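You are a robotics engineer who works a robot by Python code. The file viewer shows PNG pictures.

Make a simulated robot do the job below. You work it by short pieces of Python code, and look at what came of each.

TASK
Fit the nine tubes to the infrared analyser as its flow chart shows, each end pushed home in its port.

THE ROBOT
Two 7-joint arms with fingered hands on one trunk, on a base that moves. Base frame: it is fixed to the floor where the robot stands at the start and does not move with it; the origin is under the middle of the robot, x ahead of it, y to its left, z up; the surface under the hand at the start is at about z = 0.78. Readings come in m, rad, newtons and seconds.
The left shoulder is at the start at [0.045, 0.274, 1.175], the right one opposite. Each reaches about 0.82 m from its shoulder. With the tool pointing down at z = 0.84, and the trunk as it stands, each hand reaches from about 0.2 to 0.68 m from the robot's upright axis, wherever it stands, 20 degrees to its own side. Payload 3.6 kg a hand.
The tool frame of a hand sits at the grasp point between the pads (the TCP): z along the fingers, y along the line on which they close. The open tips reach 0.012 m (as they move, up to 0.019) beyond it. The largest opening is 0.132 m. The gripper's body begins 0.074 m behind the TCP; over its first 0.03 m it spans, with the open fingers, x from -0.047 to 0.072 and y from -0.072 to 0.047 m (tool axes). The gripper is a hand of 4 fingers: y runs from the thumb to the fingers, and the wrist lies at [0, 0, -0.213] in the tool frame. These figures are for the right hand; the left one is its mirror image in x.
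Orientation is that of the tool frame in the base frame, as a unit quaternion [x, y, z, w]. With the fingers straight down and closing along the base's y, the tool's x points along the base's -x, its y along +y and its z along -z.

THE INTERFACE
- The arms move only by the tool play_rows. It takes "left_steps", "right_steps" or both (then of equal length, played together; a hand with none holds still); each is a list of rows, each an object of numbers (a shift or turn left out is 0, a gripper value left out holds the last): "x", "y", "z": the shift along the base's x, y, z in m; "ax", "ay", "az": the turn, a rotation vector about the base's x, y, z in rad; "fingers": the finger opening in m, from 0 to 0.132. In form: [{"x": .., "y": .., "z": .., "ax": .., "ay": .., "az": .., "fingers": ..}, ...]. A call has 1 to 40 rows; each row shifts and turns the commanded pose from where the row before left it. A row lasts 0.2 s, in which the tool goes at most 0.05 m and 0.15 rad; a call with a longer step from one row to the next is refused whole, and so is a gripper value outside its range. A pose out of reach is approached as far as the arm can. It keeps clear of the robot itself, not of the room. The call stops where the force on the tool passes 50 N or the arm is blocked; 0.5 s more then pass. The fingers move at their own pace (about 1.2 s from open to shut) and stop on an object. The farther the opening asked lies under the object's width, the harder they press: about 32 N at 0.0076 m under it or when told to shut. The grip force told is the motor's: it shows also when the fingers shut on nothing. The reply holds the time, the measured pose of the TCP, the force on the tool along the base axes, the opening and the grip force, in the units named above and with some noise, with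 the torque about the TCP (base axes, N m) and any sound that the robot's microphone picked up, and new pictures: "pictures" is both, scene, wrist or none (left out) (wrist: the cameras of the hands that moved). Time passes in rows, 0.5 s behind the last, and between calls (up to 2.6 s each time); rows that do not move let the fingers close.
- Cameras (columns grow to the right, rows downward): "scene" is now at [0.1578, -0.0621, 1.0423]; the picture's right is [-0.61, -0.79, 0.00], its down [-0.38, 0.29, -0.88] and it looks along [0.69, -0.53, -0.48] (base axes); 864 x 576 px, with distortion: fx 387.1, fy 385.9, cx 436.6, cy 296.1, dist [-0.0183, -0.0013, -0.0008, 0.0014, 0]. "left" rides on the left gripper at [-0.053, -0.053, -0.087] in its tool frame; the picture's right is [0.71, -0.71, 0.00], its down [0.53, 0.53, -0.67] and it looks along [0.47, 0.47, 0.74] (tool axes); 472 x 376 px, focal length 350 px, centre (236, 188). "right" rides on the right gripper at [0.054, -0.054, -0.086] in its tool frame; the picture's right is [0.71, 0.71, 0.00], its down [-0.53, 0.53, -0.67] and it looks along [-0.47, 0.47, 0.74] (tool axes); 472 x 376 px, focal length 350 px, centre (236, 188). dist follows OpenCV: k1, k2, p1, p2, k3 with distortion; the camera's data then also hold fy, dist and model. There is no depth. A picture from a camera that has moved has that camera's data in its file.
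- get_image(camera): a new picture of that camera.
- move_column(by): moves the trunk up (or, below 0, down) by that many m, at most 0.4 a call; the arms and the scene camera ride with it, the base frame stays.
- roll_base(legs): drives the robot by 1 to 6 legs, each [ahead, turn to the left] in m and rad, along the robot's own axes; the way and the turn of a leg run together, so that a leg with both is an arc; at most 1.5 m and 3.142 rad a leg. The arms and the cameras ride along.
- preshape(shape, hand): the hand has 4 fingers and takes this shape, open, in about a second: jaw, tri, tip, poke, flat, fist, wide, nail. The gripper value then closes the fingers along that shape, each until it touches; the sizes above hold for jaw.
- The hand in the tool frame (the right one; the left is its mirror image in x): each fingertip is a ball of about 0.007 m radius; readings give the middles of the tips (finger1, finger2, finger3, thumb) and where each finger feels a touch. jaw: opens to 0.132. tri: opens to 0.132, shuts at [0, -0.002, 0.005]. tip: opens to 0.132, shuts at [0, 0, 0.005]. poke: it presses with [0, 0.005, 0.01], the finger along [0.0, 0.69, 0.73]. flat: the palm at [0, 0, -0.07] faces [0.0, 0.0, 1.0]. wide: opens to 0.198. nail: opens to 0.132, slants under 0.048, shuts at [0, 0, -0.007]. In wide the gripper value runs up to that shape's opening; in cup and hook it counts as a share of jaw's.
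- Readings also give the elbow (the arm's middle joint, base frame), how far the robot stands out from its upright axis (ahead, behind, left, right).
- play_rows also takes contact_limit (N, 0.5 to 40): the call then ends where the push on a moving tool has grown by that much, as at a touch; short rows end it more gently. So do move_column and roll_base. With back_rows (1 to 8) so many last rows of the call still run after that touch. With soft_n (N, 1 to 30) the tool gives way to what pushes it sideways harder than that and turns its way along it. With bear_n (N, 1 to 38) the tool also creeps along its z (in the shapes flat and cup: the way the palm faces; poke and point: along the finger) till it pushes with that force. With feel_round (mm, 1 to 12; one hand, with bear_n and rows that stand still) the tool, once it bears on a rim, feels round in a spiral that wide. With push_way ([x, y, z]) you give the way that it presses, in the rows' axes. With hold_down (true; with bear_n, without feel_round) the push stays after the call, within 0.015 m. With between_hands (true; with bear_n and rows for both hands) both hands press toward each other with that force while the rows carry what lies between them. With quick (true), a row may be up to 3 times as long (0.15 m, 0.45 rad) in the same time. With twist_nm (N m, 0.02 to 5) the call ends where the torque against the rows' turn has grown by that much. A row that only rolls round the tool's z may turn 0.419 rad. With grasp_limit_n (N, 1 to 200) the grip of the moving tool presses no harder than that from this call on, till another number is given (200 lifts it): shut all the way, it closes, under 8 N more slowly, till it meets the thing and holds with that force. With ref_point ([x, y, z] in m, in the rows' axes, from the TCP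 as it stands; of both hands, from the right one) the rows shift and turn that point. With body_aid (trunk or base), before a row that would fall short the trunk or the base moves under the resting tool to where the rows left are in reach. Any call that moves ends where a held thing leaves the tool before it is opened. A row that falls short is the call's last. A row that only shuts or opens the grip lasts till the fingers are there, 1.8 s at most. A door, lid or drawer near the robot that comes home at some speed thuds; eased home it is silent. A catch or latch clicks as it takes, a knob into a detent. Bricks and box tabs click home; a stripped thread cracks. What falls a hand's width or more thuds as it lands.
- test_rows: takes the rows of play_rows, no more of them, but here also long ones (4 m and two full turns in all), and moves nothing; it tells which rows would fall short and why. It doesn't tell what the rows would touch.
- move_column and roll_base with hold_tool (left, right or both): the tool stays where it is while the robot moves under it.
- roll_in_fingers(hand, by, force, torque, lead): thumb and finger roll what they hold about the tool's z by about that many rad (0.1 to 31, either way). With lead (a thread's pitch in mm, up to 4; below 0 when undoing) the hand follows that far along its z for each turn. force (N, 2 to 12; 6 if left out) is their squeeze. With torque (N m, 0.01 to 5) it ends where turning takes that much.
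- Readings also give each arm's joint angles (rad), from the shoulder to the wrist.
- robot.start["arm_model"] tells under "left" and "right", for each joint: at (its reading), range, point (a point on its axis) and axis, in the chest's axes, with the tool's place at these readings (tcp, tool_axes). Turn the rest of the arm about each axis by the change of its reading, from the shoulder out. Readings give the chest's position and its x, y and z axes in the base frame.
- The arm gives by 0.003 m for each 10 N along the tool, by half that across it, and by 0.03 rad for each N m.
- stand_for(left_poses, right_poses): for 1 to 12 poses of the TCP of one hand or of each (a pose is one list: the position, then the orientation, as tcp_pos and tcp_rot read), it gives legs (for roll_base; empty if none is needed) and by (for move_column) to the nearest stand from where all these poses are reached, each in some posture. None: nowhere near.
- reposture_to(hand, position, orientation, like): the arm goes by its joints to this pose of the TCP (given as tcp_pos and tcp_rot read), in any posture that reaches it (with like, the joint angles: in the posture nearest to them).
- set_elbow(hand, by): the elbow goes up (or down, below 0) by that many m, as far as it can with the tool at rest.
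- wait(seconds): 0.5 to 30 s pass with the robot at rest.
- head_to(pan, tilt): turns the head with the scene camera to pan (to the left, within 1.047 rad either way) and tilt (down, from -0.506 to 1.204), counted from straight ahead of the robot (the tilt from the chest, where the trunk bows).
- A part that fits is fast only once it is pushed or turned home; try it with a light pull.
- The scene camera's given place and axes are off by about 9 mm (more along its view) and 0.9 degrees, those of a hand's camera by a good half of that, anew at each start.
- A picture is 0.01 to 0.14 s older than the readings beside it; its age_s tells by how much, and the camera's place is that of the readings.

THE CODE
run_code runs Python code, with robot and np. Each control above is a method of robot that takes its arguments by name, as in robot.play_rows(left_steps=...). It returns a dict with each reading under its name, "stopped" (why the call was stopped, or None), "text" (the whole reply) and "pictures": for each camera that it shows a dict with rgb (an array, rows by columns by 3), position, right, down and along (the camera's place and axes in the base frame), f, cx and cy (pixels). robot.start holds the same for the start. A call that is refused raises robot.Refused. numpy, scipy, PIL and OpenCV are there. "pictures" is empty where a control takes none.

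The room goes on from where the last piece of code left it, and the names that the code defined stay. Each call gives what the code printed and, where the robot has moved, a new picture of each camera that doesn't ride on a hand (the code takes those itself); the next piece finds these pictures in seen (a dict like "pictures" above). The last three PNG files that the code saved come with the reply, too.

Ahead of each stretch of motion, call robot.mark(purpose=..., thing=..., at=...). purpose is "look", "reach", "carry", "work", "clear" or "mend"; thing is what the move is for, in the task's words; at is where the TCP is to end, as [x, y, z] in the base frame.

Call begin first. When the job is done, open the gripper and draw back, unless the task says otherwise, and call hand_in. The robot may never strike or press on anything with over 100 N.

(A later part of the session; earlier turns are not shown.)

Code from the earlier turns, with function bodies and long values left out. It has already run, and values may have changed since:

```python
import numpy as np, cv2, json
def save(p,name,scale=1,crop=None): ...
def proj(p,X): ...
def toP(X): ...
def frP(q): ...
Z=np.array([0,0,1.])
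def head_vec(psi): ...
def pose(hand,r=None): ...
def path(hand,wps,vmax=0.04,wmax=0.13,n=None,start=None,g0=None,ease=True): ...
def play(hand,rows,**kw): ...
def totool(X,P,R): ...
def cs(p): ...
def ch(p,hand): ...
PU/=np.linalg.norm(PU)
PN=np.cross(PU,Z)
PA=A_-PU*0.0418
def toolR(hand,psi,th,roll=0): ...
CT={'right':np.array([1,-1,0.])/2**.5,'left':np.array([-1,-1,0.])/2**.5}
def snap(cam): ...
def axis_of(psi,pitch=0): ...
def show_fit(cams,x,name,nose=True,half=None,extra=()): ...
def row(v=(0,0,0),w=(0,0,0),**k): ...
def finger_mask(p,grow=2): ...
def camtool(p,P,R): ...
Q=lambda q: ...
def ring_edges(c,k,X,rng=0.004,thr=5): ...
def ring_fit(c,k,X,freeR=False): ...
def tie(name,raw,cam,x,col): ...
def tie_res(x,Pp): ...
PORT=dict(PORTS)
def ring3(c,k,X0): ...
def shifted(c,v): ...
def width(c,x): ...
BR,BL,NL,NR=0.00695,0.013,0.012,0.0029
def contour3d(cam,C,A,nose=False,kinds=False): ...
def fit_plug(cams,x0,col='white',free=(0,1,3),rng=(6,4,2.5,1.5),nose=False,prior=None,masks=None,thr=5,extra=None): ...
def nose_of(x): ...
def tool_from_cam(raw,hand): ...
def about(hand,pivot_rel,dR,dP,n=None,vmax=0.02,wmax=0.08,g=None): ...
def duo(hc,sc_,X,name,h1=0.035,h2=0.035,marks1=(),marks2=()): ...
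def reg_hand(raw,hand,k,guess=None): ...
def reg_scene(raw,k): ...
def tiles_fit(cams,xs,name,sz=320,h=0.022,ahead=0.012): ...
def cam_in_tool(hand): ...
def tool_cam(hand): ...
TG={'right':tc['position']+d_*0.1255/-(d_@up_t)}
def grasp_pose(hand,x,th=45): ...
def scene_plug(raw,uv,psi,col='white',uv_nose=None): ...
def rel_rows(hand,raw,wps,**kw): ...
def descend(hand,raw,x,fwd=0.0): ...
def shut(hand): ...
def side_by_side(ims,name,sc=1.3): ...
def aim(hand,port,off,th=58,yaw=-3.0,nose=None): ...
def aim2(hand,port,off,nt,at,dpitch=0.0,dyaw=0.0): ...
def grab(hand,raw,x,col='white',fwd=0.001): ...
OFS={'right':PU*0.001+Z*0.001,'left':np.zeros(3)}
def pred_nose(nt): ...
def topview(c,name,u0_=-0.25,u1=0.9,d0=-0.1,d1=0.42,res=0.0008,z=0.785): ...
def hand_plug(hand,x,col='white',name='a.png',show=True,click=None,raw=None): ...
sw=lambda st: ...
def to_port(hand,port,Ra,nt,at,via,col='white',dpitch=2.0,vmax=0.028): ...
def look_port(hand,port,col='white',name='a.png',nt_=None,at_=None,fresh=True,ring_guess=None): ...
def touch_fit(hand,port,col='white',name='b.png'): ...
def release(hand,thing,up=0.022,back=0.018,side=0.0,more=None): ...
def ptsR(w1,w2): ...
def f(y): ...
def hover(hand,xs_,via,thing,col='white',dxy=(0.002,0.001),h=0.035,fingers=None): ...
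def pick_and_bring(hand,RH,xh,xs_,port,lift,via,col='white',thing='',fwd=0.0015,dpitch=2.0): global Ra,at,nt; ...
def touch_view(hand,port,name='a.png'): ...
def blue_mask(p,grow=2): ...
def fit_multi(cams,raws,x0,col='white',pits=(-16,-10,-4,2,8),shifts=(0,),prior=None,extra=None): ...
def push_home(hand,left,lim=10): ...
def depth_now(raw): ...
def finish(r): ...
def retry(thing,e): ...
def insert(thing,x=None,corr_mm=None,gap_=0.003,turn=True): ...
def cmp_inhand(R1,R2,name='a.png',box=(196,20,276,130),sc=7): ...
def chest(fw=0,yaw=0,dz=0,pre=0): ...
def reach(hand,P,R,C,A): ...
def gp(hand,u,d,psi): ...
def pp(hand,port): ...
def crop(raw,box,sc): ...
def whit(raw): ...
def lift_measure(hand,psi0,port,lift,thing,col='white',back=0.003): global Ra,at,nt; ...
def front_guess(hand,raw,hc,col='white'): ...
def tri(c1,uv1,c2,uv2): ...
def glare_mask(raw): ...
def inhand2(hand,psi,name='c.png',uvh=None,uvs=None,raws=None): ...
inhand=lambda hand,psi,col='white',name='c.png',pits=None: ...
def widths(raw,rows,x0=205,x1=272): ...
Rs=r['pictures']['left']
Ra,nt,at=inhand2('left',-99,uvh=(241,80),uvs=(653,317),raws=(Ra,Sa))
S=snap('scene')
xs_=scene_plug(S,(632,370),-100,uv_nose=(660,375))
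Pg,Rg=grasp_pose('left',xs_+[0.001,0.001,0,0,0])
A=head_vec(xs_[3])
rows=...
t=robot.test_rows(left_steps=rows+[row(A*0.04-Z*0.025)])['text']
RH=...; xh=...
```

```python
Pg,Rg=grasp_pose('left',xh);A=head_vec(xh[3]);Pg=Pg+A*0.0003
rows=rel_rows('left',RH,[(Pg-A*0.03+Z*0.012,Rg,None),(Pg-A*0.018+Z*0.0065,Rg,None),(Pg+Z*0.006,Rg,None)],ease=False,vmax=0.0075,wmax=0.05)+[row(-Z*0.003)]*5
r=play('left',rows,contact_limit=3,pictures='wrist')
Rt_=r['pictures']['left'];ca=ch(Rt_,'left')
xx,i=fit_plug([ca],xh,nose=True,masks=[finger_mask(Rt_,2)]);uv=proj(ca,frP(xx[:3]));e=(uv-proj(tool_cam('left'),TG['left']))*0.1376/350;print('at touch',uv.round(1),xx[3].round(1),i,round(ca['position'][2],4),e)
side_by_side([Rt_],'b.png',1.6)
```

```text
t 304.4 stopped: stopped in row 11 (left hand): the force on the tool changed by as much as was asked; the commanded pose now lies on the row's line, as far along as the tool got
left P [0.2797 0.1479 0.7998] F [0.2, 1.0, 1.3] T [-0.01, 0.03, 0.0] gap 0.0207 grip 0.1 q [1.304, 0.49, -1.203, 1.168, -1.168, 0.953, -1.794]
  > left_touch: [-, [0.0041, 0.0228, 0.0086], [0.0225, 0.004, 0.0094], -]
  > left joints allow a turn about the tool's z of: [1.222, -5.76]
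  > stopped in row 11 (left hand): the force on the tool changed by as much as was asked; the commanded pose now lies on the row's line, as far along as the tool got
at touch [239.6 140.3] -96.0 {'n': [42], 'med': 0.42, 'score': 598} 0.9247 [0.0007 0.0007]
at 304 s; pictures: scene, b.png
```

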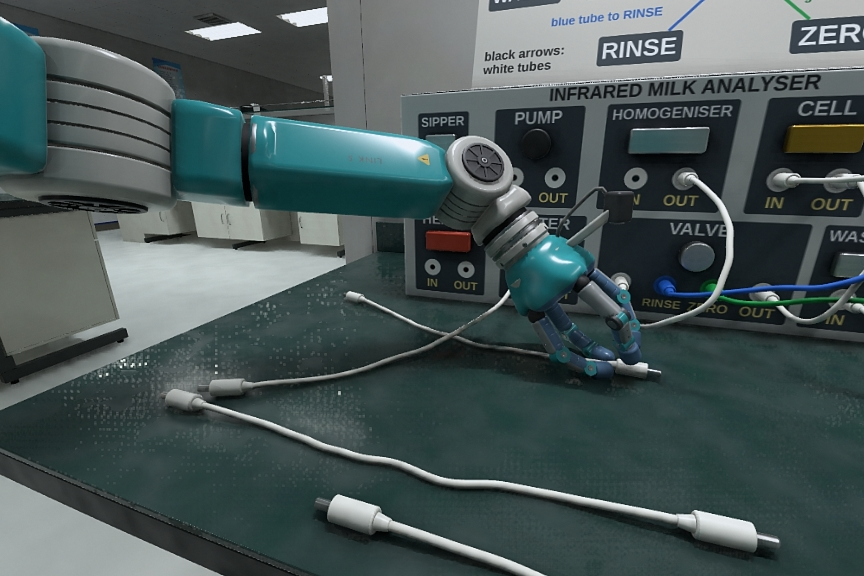

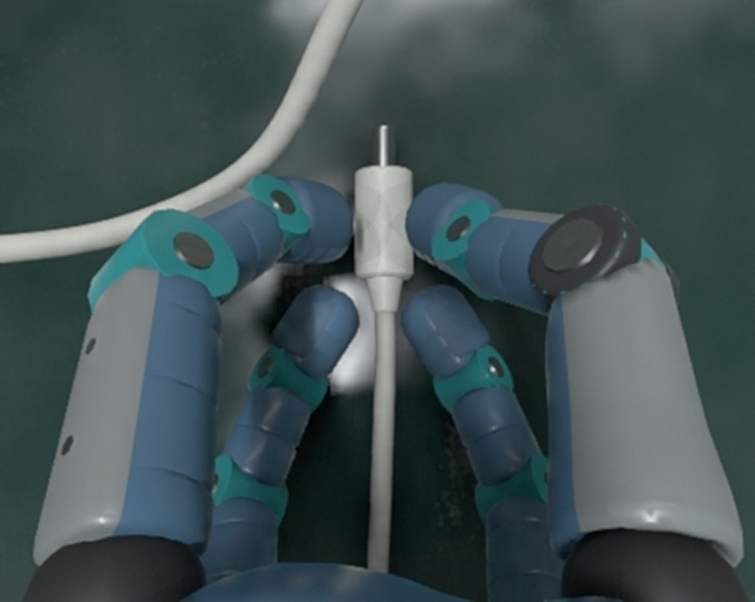

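```python
r=shut('left');side_by_side([Rs,r['pictures']['left']],'b.png',1.3)
Sa=snap('scene');save(crop(Sa,(570,310,690,400),8),'a.png')
```

```text
t 306.7 stopped: None
left P [0.2789 0.1477 0.7993] F [1.6, 1.6, 4.7] T [-0.05, -0.01, -0.01] gap 0.0 grip 12.6 q [1.299, 0.494, -1.199, 1.169, -1.168, 0.946, -1.799]
  > left_touch: [-, [0.0021, 0.0081, 0.0098], [0.0072, 0.0021, 0.0078], -]
  > left joints allow a turn about the tool's z of: [1.222, -5.76]
[[-0.0072, -0.0003, 0.0057], [0.0, 0.0085, 0.0035], [0.0093, 0.0006, 0.0054], [-0.0003, -0.0031, 0.0047]]
at 308 s; pictures: scene, b.png, a.png
```

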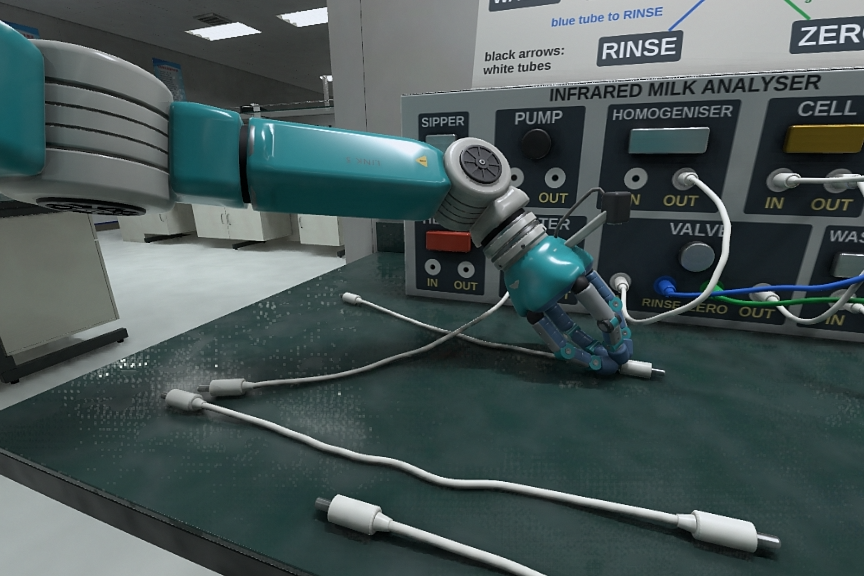

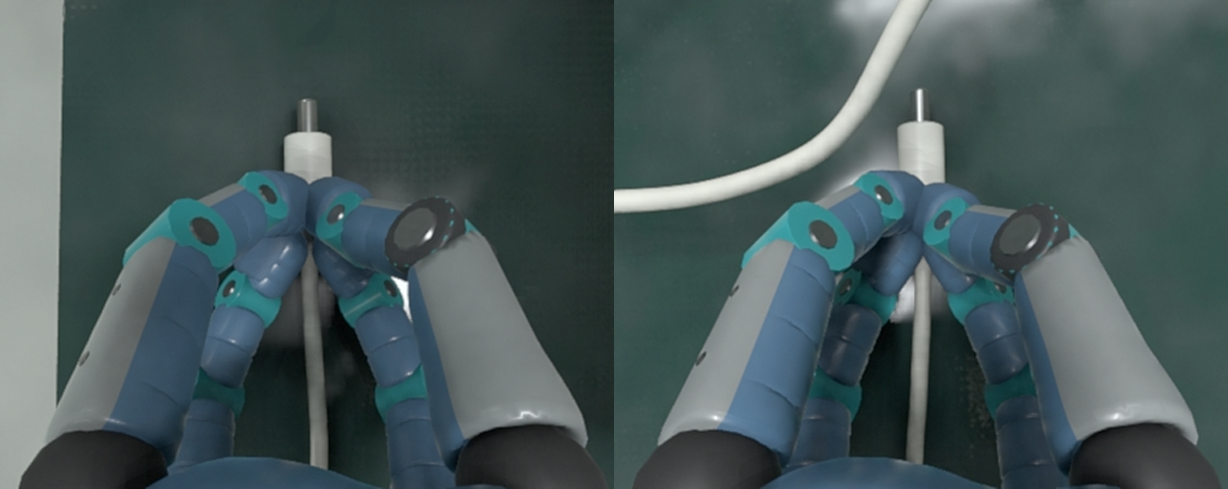

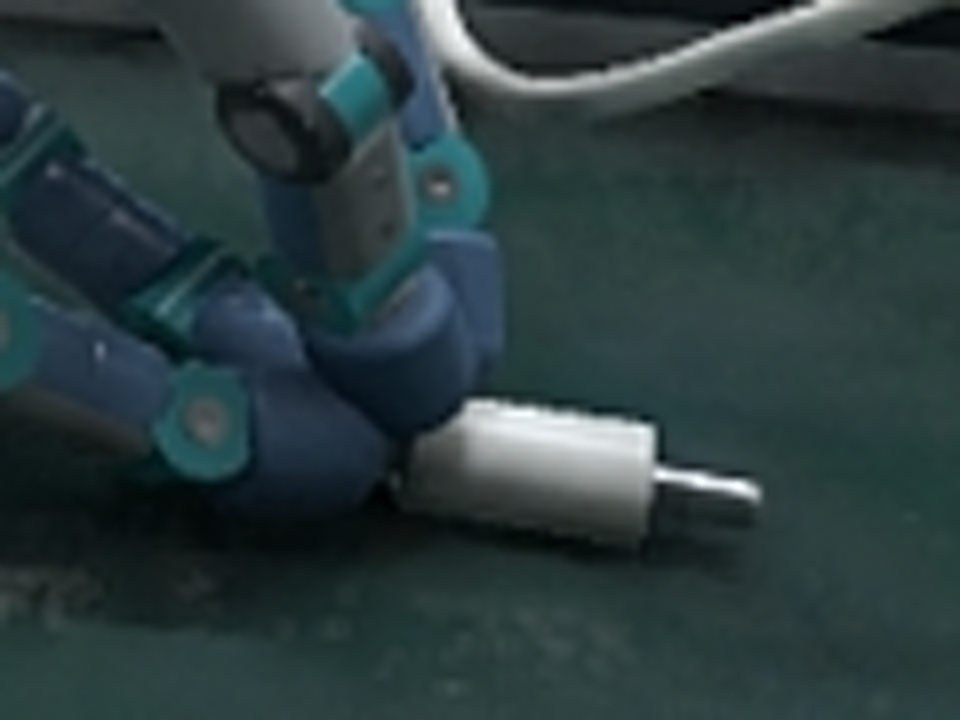

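```python
def inhand2(hand,psi,name='c.png',uvh=None,uvs=None,raws=None):
    Ra,Sa=raws or (snap(hand),snap('scene'));c=cs(Sa);hc=ch(Ra,hand);h=shifted(hc,-OFS[hand])
    A=head_vec(psi);ms=[finger_mask(Ra,3)|glare_mask(Ra),finger_mask(Sa,1)];out=[]
    if uvs is not None:
        p1,p2=tri(h,uvh,c,uvs);print('ray gap',(toP(PA+p1-p2)*1e3).round(1));cand=[(p1-A*NL,(p2-p1)@A)]
    else:
        F,uv=front_guess(hand,Ra,h);v=(F-h['position']);v/=np.linalg.norm(v);cand=[(F+v*dz,sh) for dz in(0.011,0.008,0.005,0.002,-0.001) for sh in(-0.002,0,0.002)]
    for F,sh in cand:
        h2=shifted(h,A*sh)
        for pit in(-9,-3):
            xi=np.r_[toP(F+A*sh-axis_of(psi,pit)*BL),psi,pit]
            x_,i=fit_plug([h2,c],xi,free=(0,1,2,3),nose=True,masks=ms,rng=(4,3,2))
            x_,i=fit_plug([h2,c],x_,free=(0,1,2,3,4),nose=True,masks=ms,rng=(1.5,1.2),prior=np.array([.02,.02,.02,30,3]))
            out.append((i['score'],x_,i,sh))
    out.sort(key=lambda t:-t[0])
    for o in out[:3]: print(o[0],o[1],o[2]['n'],o[2]['med'],round(o[3],4))
    x_,sh=out[0][1],out[0][3];h=shifted(h,A*sh);show_fit([h,c],x_,name)
    Pt,Rt=tool_from_cam(Ra,hand);Pt=Pt+(h['position']-hc['position'])
    nt=totool(frP(nose_of(x_)),Pt,Rt);at=axis_of(x_[3],x_[4])@Rt
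    up=(CT[hand]-np.array([0,0,1.]))/2**.5;print('nose',nt,'axis',at,'along',round(float(nt@at),4),'pinch height',round(float((nt-at*0.045)@up),4),'rel pitch',round(float(np.degrees(np.arcsin(at@up))),1))
    return Ra,nt,at
robot.mark(purpose="carry",thing='tube end to FILTER OUT',at=(PORT['FIL_OUT']+PN*0.035+Z*0.01).tolist())
P,R=pose('left')
rows=path('left',[(P+Z*0.007+PN*0.005-PU*0.003,R,None),(frP([0.262,0.172,0.818]),toolR('left',-96,45),None),(frP([0.25,0.178,0.84]),toolR('left',-90,45),None)],vmax=0.02)
r=play('left',rows);print(r['left_fingertips'])
Ra,nt,at=inhand2('left',-90)
```

```text
t 309.6 stopped: None
left P [0.2493 0.1784 0.8365] F [-0.1, 0.2, -0.3] T [0.02, -0.04, 0.03] gap 0.0 grip 20.8 q [1.321, 0.707, -1.237, 1.532, -1.265, 0.827, -1.477]
  > left_touch: [-, [0.0018, 0.0052, 0.0084], -, -]
  > left joints allow a turn about the tool's z of: [1.571, -5.934]
[[-0.0062, -0.0001, 0.0058], [-0.0003, 0.0082, 0.0034], [0.0085, 0.0002, 0.0044], [-0.0005, -0.001, 0.0032]]
1098 [  0.2715   0.179    0.8245 -92.364   -5.6521] [29, 33] 0.17 0
1098 [  0.2728   0.1789   0.8245 -92.7678  -5.5857] [30, 37] 0.18 0.002
1098 [  0.2715   0.179    0.8245 -92.3697  -5.6473] [29, 33] 0.17 0
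nose [-0.0152 -0.0171  0.0427] axis [-0.4219 -0.4752  0.7721] along 0.0475 pinch height -0.0097 rel pitch -5.6
at 310 s; pictures: scene, c.png
```

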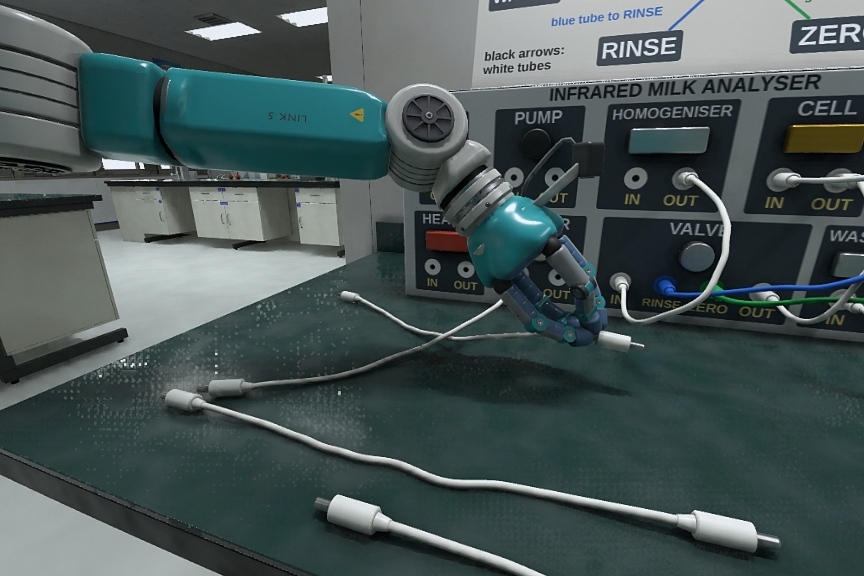

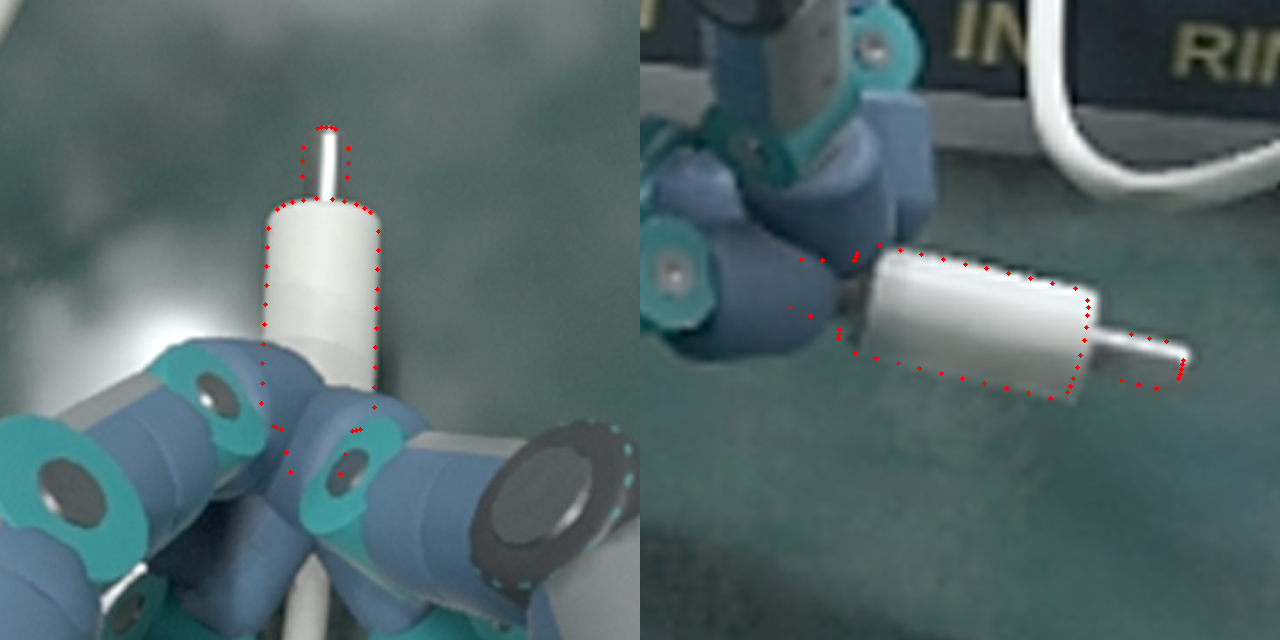

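```python
P,R=pose('left');robot.mark(purpose="mend",thing="plug for FILTER OUT",at=(P-Z*0.037).tolist())
r=play('left',[row(-Z*0.008),row(-Z*0.012),row(-Z*0.008)]+[row(-Z*0.003)]*5,contact_limit=2.5)
r=play('left',[row(Z*0.0015,fingers=0.022),row(Z*0.0015),row()],pictures='wrist')
Rt_=r['pictures']['left'];ca=ch(Rt_,'left');print(r['left_fingertips'])
xx,RH=hand_plug('left',np.array([0.272,0.179,0.787,-92,0]),raw=Rt_)
uv=proj(ca,frP(xx[:3]));print(uv,toP(grasp_pose('left',xx)[0]),toP(tool_from_cam(Rt_,'left')[0]))
```

```text
t 312.6 stopped: stopped in row 8 (left hand): the force on the tool changed by as much as was asked; the commanded pose now lies on the row's line, as far along as the tool got
left P [0.25   0.178  0.7993] F [-0.5, 0.6, 0.9] T [-0.03, -0.02, -0.02] gap 0.0 grip 25.8 q [1.26, 0.67, -1.255, 1.489, -1.29, 0.792, -1.531]
  > left joints allow a turn about the tool's z of: [1.396, -5.934]
  > stopped in row 8 (left hand): the force on the tool changed by as much as was asked; the commanded pose now lies on the row's line, as far along as the tool got
t 313.7 stopped: None
left P [0.2502 0.1786 0.8011] F [-0.2, 0.9, 0.5] T [0.0, 0.0, 0.04] gap 0.0221 grip 0.1 q [1.265, 0.674, -1.253, 1.492, -1.288, 0.798, -1.527]
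  > left joints allow a turn about the tool's z of: [1.396, -5.934]
[[-0.017, 0.0005, 0.005], [-0.0003, 0.0192, 0.0053], [0.0184, -0.0001, 0.0047], [0.0002, -0.0186, 0.0055]]
hand plug [  0.2714   0.1817   0.787  -96.2256   0.    ] {'n': [41], 'med': 0.27, 'score': 724}
[247.8051 131.8889] [0.255  0.1804 0.7981] [0.2512 0.1781 0.8035]
at 314 s; pictures: scene, a.png
```

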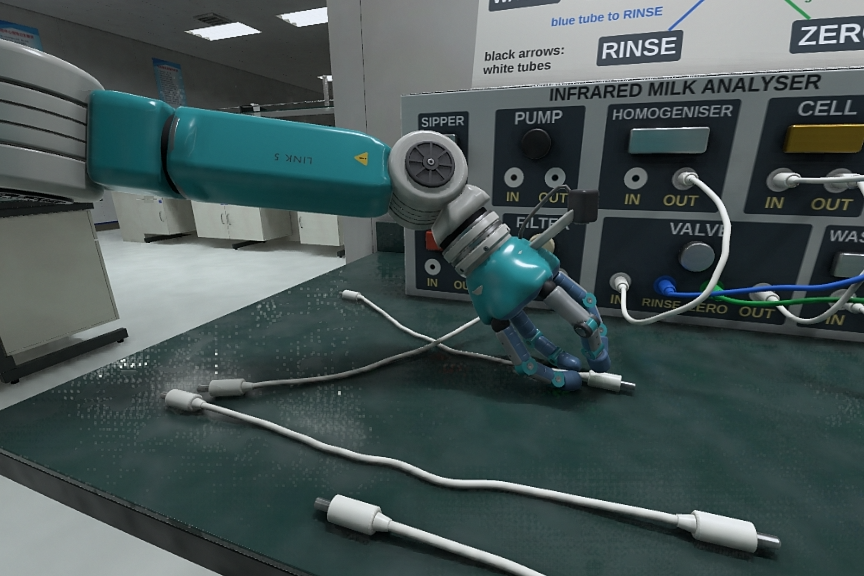

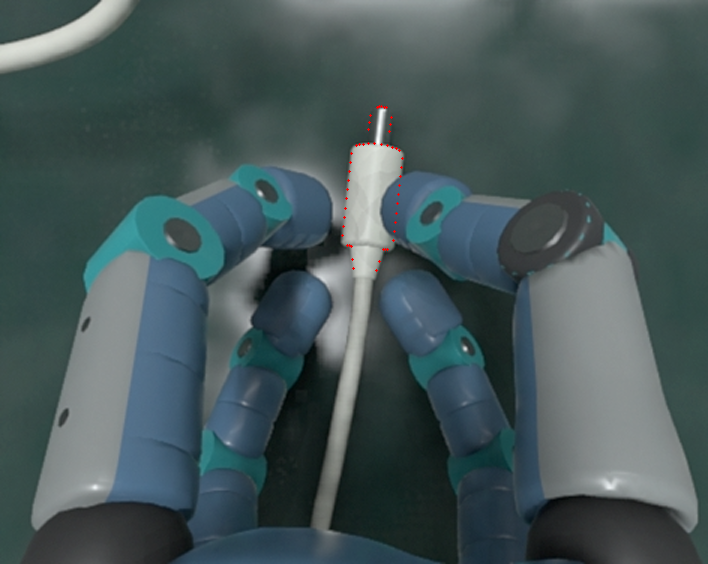

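```python
xh=xx;Pg,Rg=grasp_pose('left',xh);A=head_vec(xh[3]);Pg=Pg+A*0.0016
robot.mark(purpose="mend",thing="plug for FILTER OUT",at=Pg.tolist())
rows=rel_rows('left',RH,[(Pg+Z*0.0058,Rg,None)],ease=False,vmax=0.004,wmax=0.04)+[row(-Z*0.003)]*4
r=play('left',rows,contact_limit=3,pictures='wrist')
Rt_=r['pictures']['left'];ca=ch(Rt_,'left')
xx,i=fit_plug([ca],xh,nose=True,masks=[finger_mask(Rt_,2)]);uv=proj(ca,frP(xx[:3]));e=(uv-proj(tool_cam('left'),TG['left']))*0.1376/350;print('at touch',uv.round(1),xx[3].round(1),i,round(ca['position'][2],4),e)
if abs(e[0])<0.0013 and 0.001<e[1]<0.0028 and r['stopped']:
    r=shut('left');side_by_side([Rt_,r['pictures']['left']],'b.png',1.3)
else: side_by_side([Rt_],'b.png',1.6)
```

```text
t 315.4 stopped: stopped in row 6 (left hand): the force on the tool changed by as much as was asked; the commanded pose now lies on the row's line, as far along as the tool got
left P [0.2556 0.1813 0.7993] F [0.8, -0.2, 2.1] T [0.02, -0.05, -0.01] gap 0.0216 grip 0.1 q [1.257, 0.627, -1.222, 1.414, -1.223, 0.885, -1.679]
  > left_touch: [-, [0.0042, 0.0222, 0.0093], [0.0214, 0.0038, 0.0094], -]
  > left joints allow a turn about the tool's z of: [1.222, -5.934]
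  > stopped in row 6 (left hand): the force on the tool changed by as much as was asked; the commanded pose now lies on the row's line, as far along as the tool got
at touch [235. 145.] -96.8 {'n': [43], 'med': 0.2, 'score': 745} 0.9246 [-0.0011  0.0026]
t 317.4 stopped: None
left P [0.2553 0.1814 0.7995] F [0.6, 1.7, 4.8] T [0.01, -0.01, -0.01] gap 0.0 grip 5.4 q [1.255, 0.627, -1.218, 1.412, -1.222, 0.885, -1.684]
  > left_touch: [-, [0.0023, 0.008, 0.0074], [0.0079, 0.0031, 0.0064], -]
  > left joints allow a turn about the tool's z of: [1.222, -5.934]
[[-0.0064, 0.0006, 0.0059], [0.0006, 0.0095, 0.0056], [0.0113, -0.0005, 0.0053], [0.0001, -0.0059, 0.0058]]
at 317 s; pictures: scene, b.png
```

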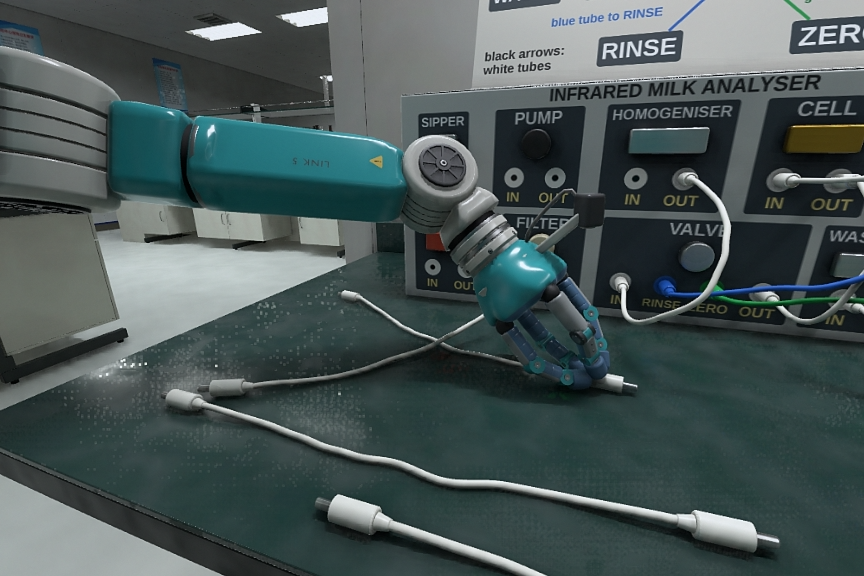

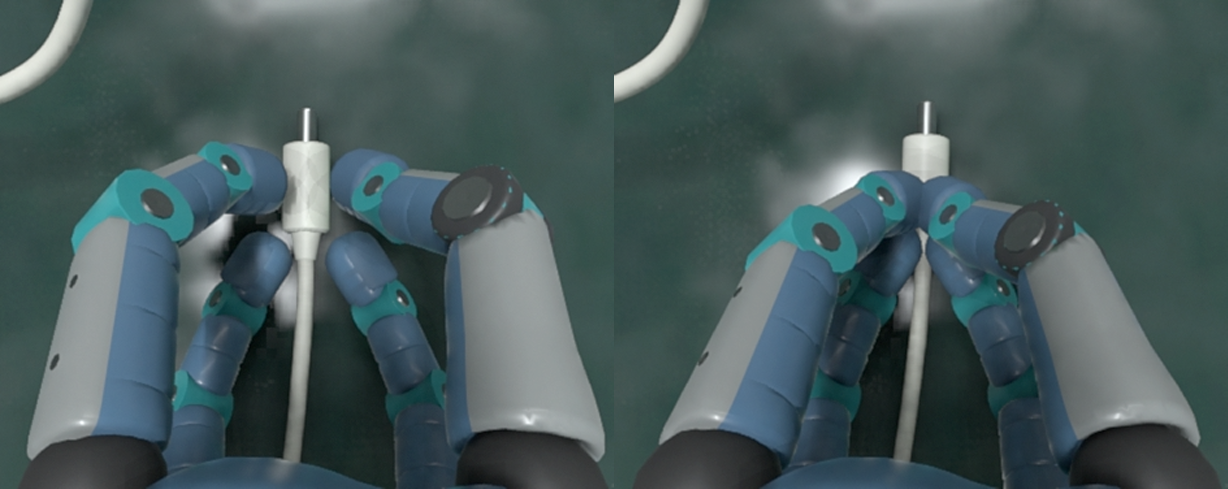

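```python
lift_measure('left',-96,'FIL_OUT',[([0.248,0.175,0.85],-88,45)],'tube end to FILTER OUT',back=0.001)
```

```text
t 318.6 stopped: None
left P [0.2477 0.1761 0.8484] F [0.1, 1.0, 0.0] T [0.0, -0.01, -0.02] gap 0.0001 grip 13.2 q [1.335, 0.721, -1.227, 1.548, -1.285, 0.827, -1.417]
  > left_touch: [-, [0.0022, 0.008, 0.0102], [0.0099, 0.0044, 0.0106], -]
  > left joints allow a turn about the tool's z of: [1.571, -5.934]
[[-0.0063, 0.0008, 0.0065], [0.0006, 0.0095, 0.0056], [0.0102, -0.0005, 0.0051], [0.0, -0.0048, 0.0051]]
1103 [  0.2657   0.1755   0.8352 -90.046   -0.9775] [28, 36] 0.23 0
1103 [  0.2657   0.1755   0.8352 -90.0465  -0.9765] [28, 36] 0.23 0
1100 [  0.2657   0.1755   0.8352 -90.0546  -0.9756] [28, 36] 0.21 0
nose [-0.0137 -0.015   0.038 ] axis [-0.4691 -0.5159  0.7168] along 0.0414 pinch height -0.0119 rel pitch -0.8
at 319 s; pictures: scene, c.png
```

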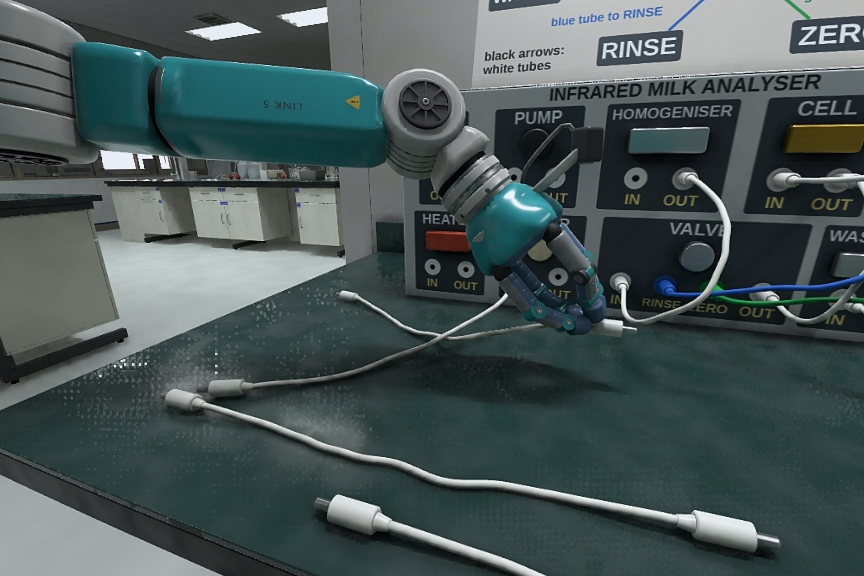

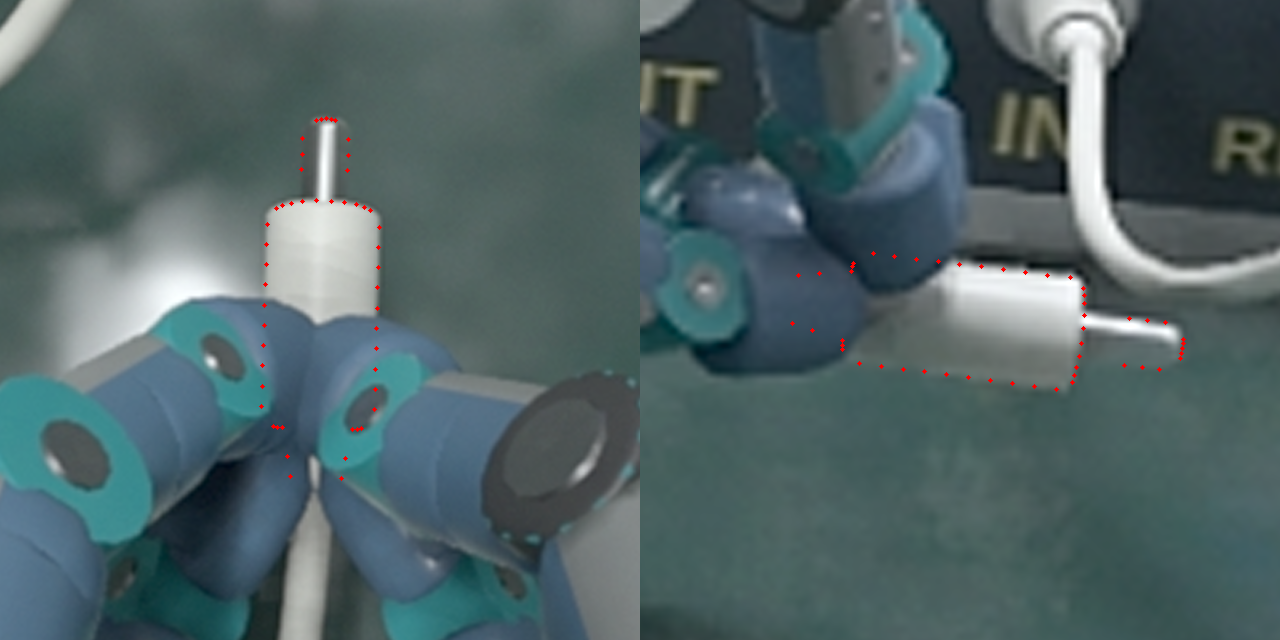

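```python
to_port('left','FIL_OUT',Ra,nt,at,[([0.24,0.15,0.855],-52,46),([0.227,0.105,0.85],-15,47)])
cmp_inhand(Ra,LP['raw'],name='b.png',box=(198,50,278,146))
```

```text
[ 1.9001 47.8236] [0.2194 0.0516 0.8421]
15 every row is in reach
t 322.2 stopped: None
left P [0.2175 0.0499 0.8436] F [0.3, 0.0, 0.4] T [0.01, 0.01, -0.02] gap 0.0002 grip 20.9 q [1.405, 0.405, -1.279, 1.414, -2.592, 1.335, 0.654]
  > left_touch: [-, [0.0022, 0.0077, 0.0098], [0.008, 0.0027, 0.009], -]
  > left joints allow a turn about the tool's z of: [4.189, -2.618]
[[-0.0063, 0.0008, 0.0065], [0.0003, 0.0081, 0.0046], [0.0101, 0.0003, 0.0038], [0.0005, -0.0036, 0.0034]]
ring [-0.5 -0.5  0.4] (60, 0.05)
585 [0.2 6.7] [30] 0.18 nose-port mm [-3.5  8.1  4.6]
581 [ 0.5 -1.6] [31] 0.16 nose-port mm [-3.6  7.1 -1.9]
530 [0.9 7.5] [29] 0.23 nose-port mm [-3.8  8.2  5.2]
predicted [-2.6  8.3  1. ]
[(80, np.float64(241.6), np.float64(4.04)), (86, np.float64(241.2), np.float64(4.06)), (92, np.float64(240.7), np.float64(3.48)), (98, np.float64(240.5), np.float64(3.41)), (104, np.float64(238.7), np.float64(25.59)), (110, np.float64(240.2), np.float64(34.94)), (116, np.float64(240.1), np.float64(35.01)), (122, np.float64(239.9), np.float64(34.93)), (128, np.float64(239.8), np.float64(34.92)), (134, np.float64(241.9), np.float64(29.95))]
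[(80, np.float64(238.8), np.float64(3.25)), (86, np.float64(238.8), np.float64(3.2)), (92, np.float64(238.7), np.float64(3.27)), (98, np.float64(238.6), np.float64(3.35)), (104, np.float64(238.1), np.float64(32.3)), (110, np.float64(238.2), np.float64(35.26)), (116, np.float64(238.0), np.float64(35.45)), (122, np.float64(237.9), np.float64(35.38)), (128, np.float64(237.8), np.float64(35.22)), (134, np.float64(241.4), np.float64(28.04))]
at 324 s; pictures: scene, a.png, b.png
```

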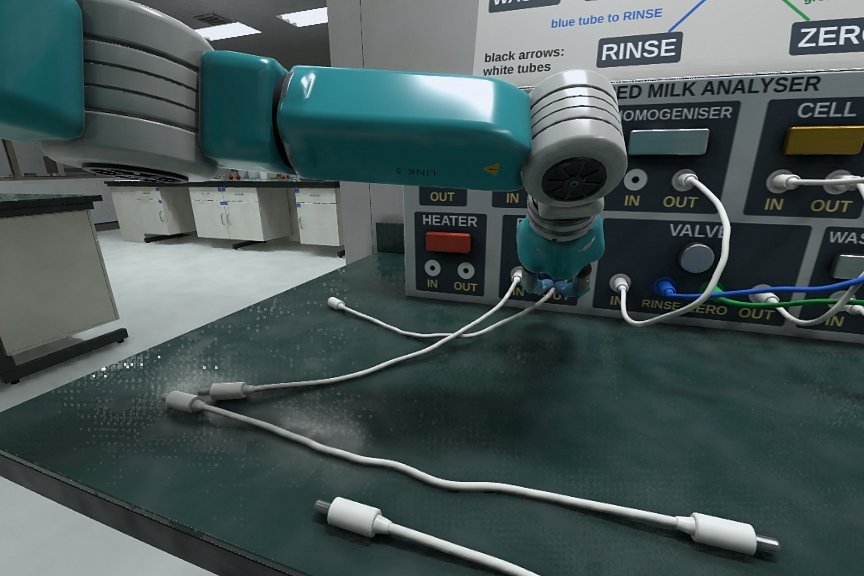

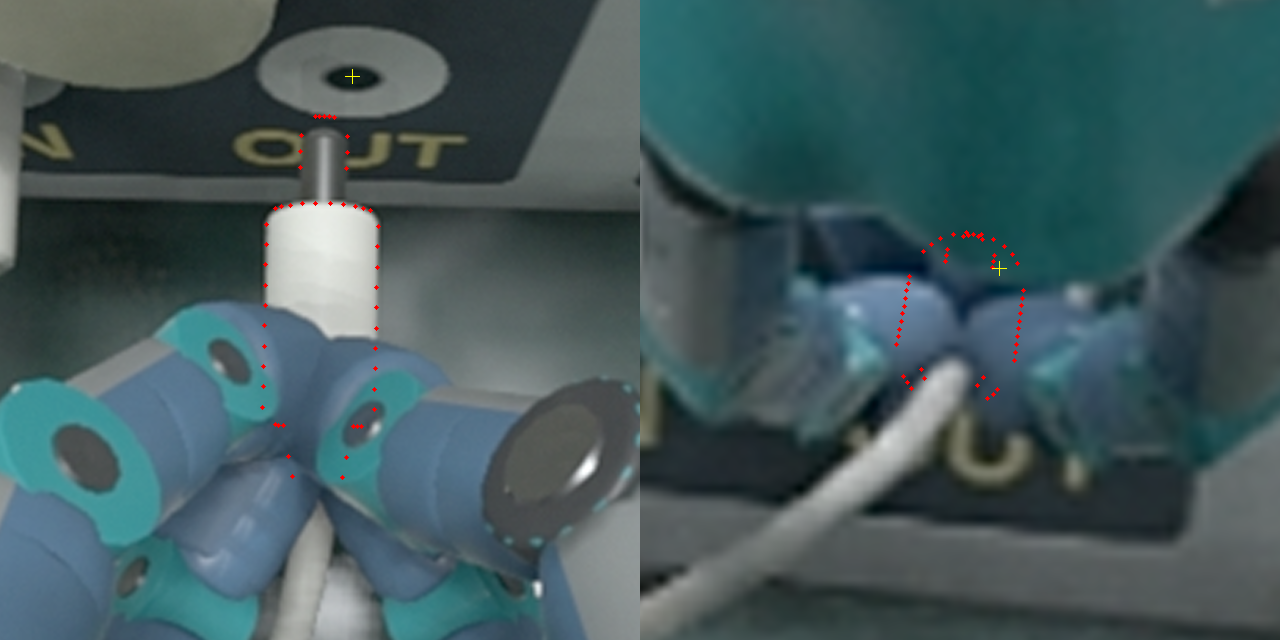

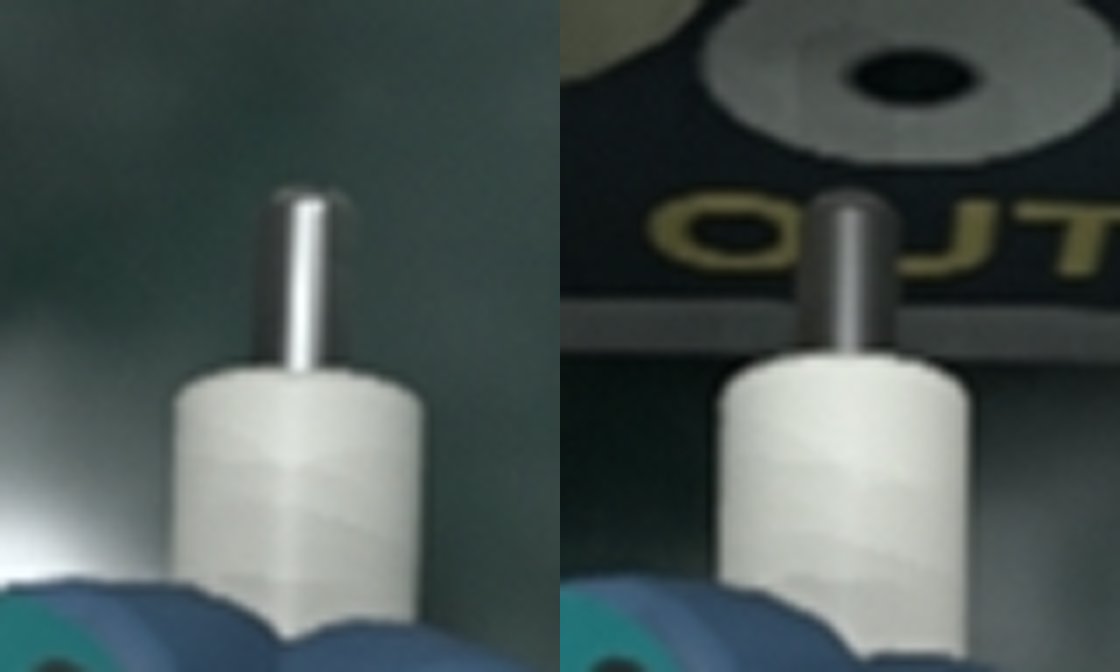

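```python
x2=[o for o in LP['out'] if o[1][4]<3][0][1].copy();x2[4]=-0.8
r=insert('tube end into FILTER OUT',x=x2,corr_mm=[-3.6,7.4,-0.7])
```

```text
t 326.6 stopped: stopped in row 8 (left hand): the force on the tool changed by as much as was asked; the commanded pose now lies on the row's line, as far along as the tool got
left P [0.2233 0.0424 0.843 ] F [-3.1, -0.3, 0.7] T [-0.03, -0.01, 0.01] gap 0.0001 grip 30.2 q [1.414, 0.379, -1.276, 1.354, -2.58, 1.307, 0.63]
  > left_touch: [-, [0.0025, 0.0075, 0.0108], [0.0075, 0.0028, 0.0097], -]
  > left joints allow a turn about the tool's z of: [4.189, -2.618]
  > stopped in row 8 (left hand): the force on the tool changed by as much as was asked; the commanded pose now lies on the row's line, as far along as the tool got
nose (if fixed in hand) mm [ 1.8 -0.6 -1.4]
(54, 0.04) [-0.1 -0.3  0.1]
at 328 s; pictures: scene, a.png
```

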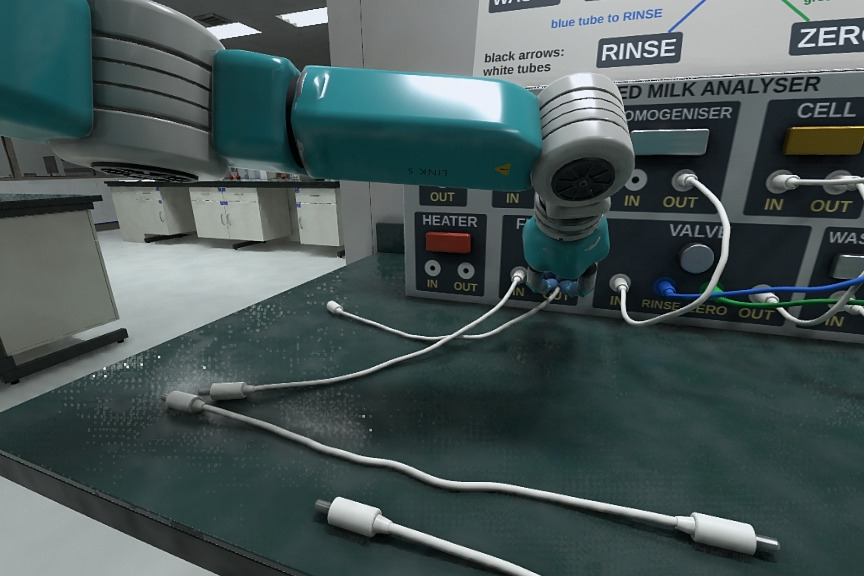

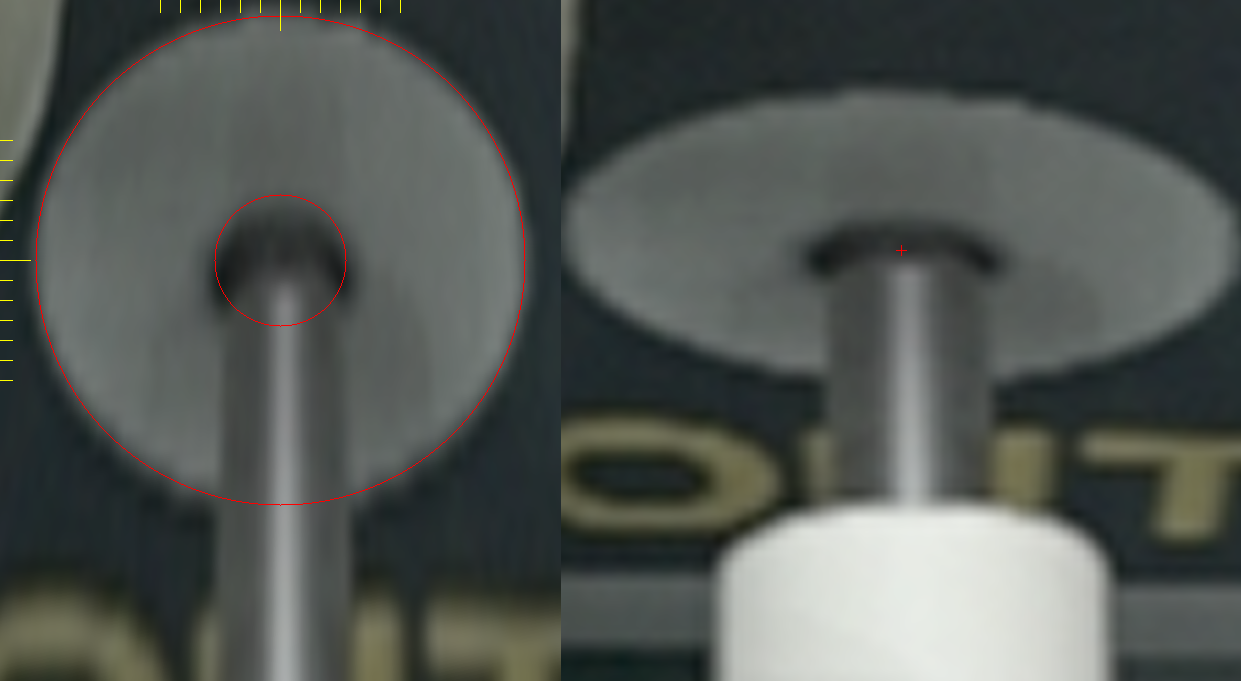

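```python
r=retry('tube end into FILTER OUT',[0.5,0,-1.7])
```

```text
t 330.8 stopped: stopped in row 10 (left hand): the force on the tool changed by as much as was asked; the commanded pose now lies on the row's line, as far along as the tool got
left P [0.2214 0.0307 0.8427] F [-3.1, 2.4, -0.2] T [0.02, -0.06, -0.03] gap 0.0003 grip 30.2 q [1.421, 0.367, -1.271, 1.3, -2.571, 1.278, 0.609]
  > left_touch: [-, [0.003, 0.0083, 0.0106], [0.0079, 0.0028, 0.0096], -]
  > left joints allow a turn about the tool's z of: [4.189, -2.618]
  > heard: snap
  > stopped in row 10 (left hand): the force on the tool changed by as much as was asked; the commanded pose now lies on the row's line, as far along as the tool got
nose (if fixed in hand) mm [ -0.2 -11.8   0.1]
at 331 s; pictures: scene, a.png
```

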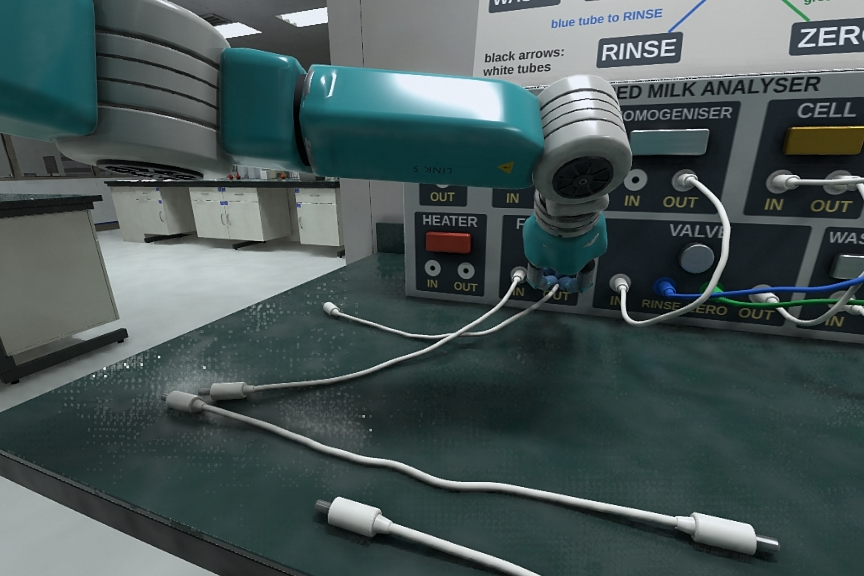

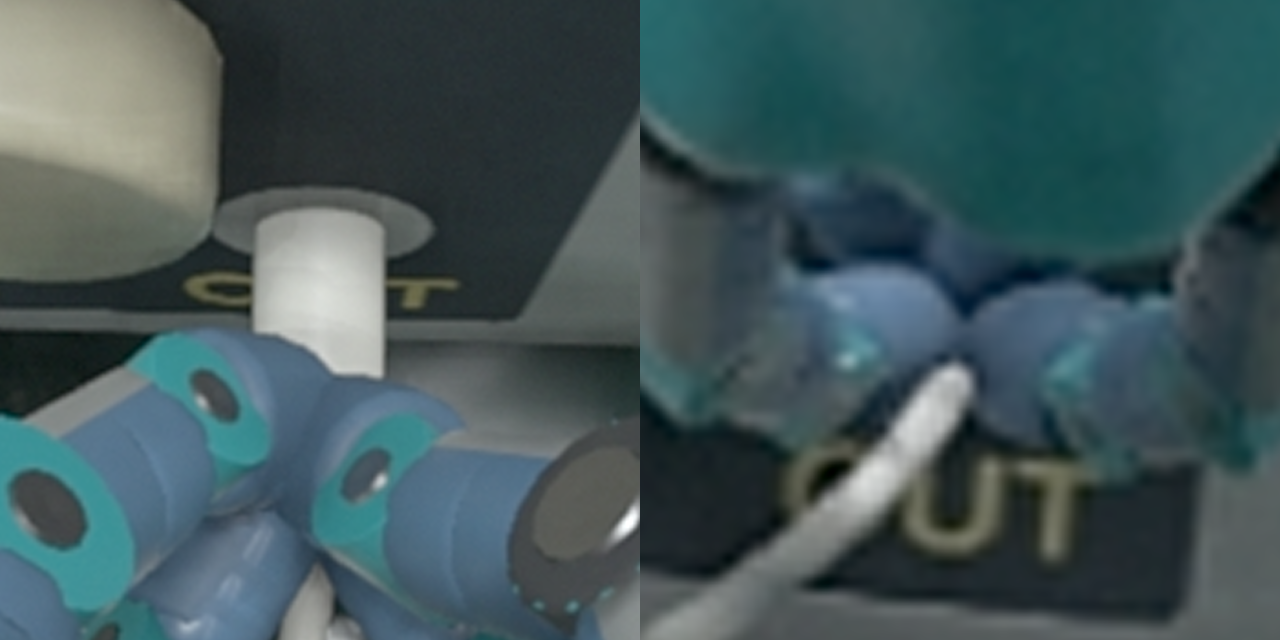

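```python
r=release('left','tube end in FILTER OUT',up=0.022,back=0.02)
S=snap('scene');save(crop(S,(300,280,380,340),10),'b.png')
for ps in(30,45,60): x=scene_plug(S,(331,310),ps)
topview(cs(S),'a.png',-0.15,0.45,-0.02,0.36,res=0.0006)
```

```text
t 332.9 stopped: None
left P [0.2209 0.052  0.8663] F [-0.4, 0.4, -0.1] T [-0.02, -0.03, 0.01] gap 0.0223 grip 0.0 q [1.44, 0.408, -1.251, 1.426, -2.553, 1.368, 0.641]
  > left joints allow a turn about the tool's z of: [4.189, -2.618]
scene plug [-0.0606  0.1067  0.7865 26.0468  0.    ] {'n': [32], 'med': 0.24, 'score': 465}
scene plug [-0.0711  0.0941  0.7865 48.0956  0.    ] {'n': [51], 'med': 0.37, 'score': 880}
scene plug [-0.0695  0.0953  0.7865 55.1553  0.    ] {'n': [51], 'med': 0.21, 'score': 999}
at 334 s; pictures: scene, b.png, a.png
```

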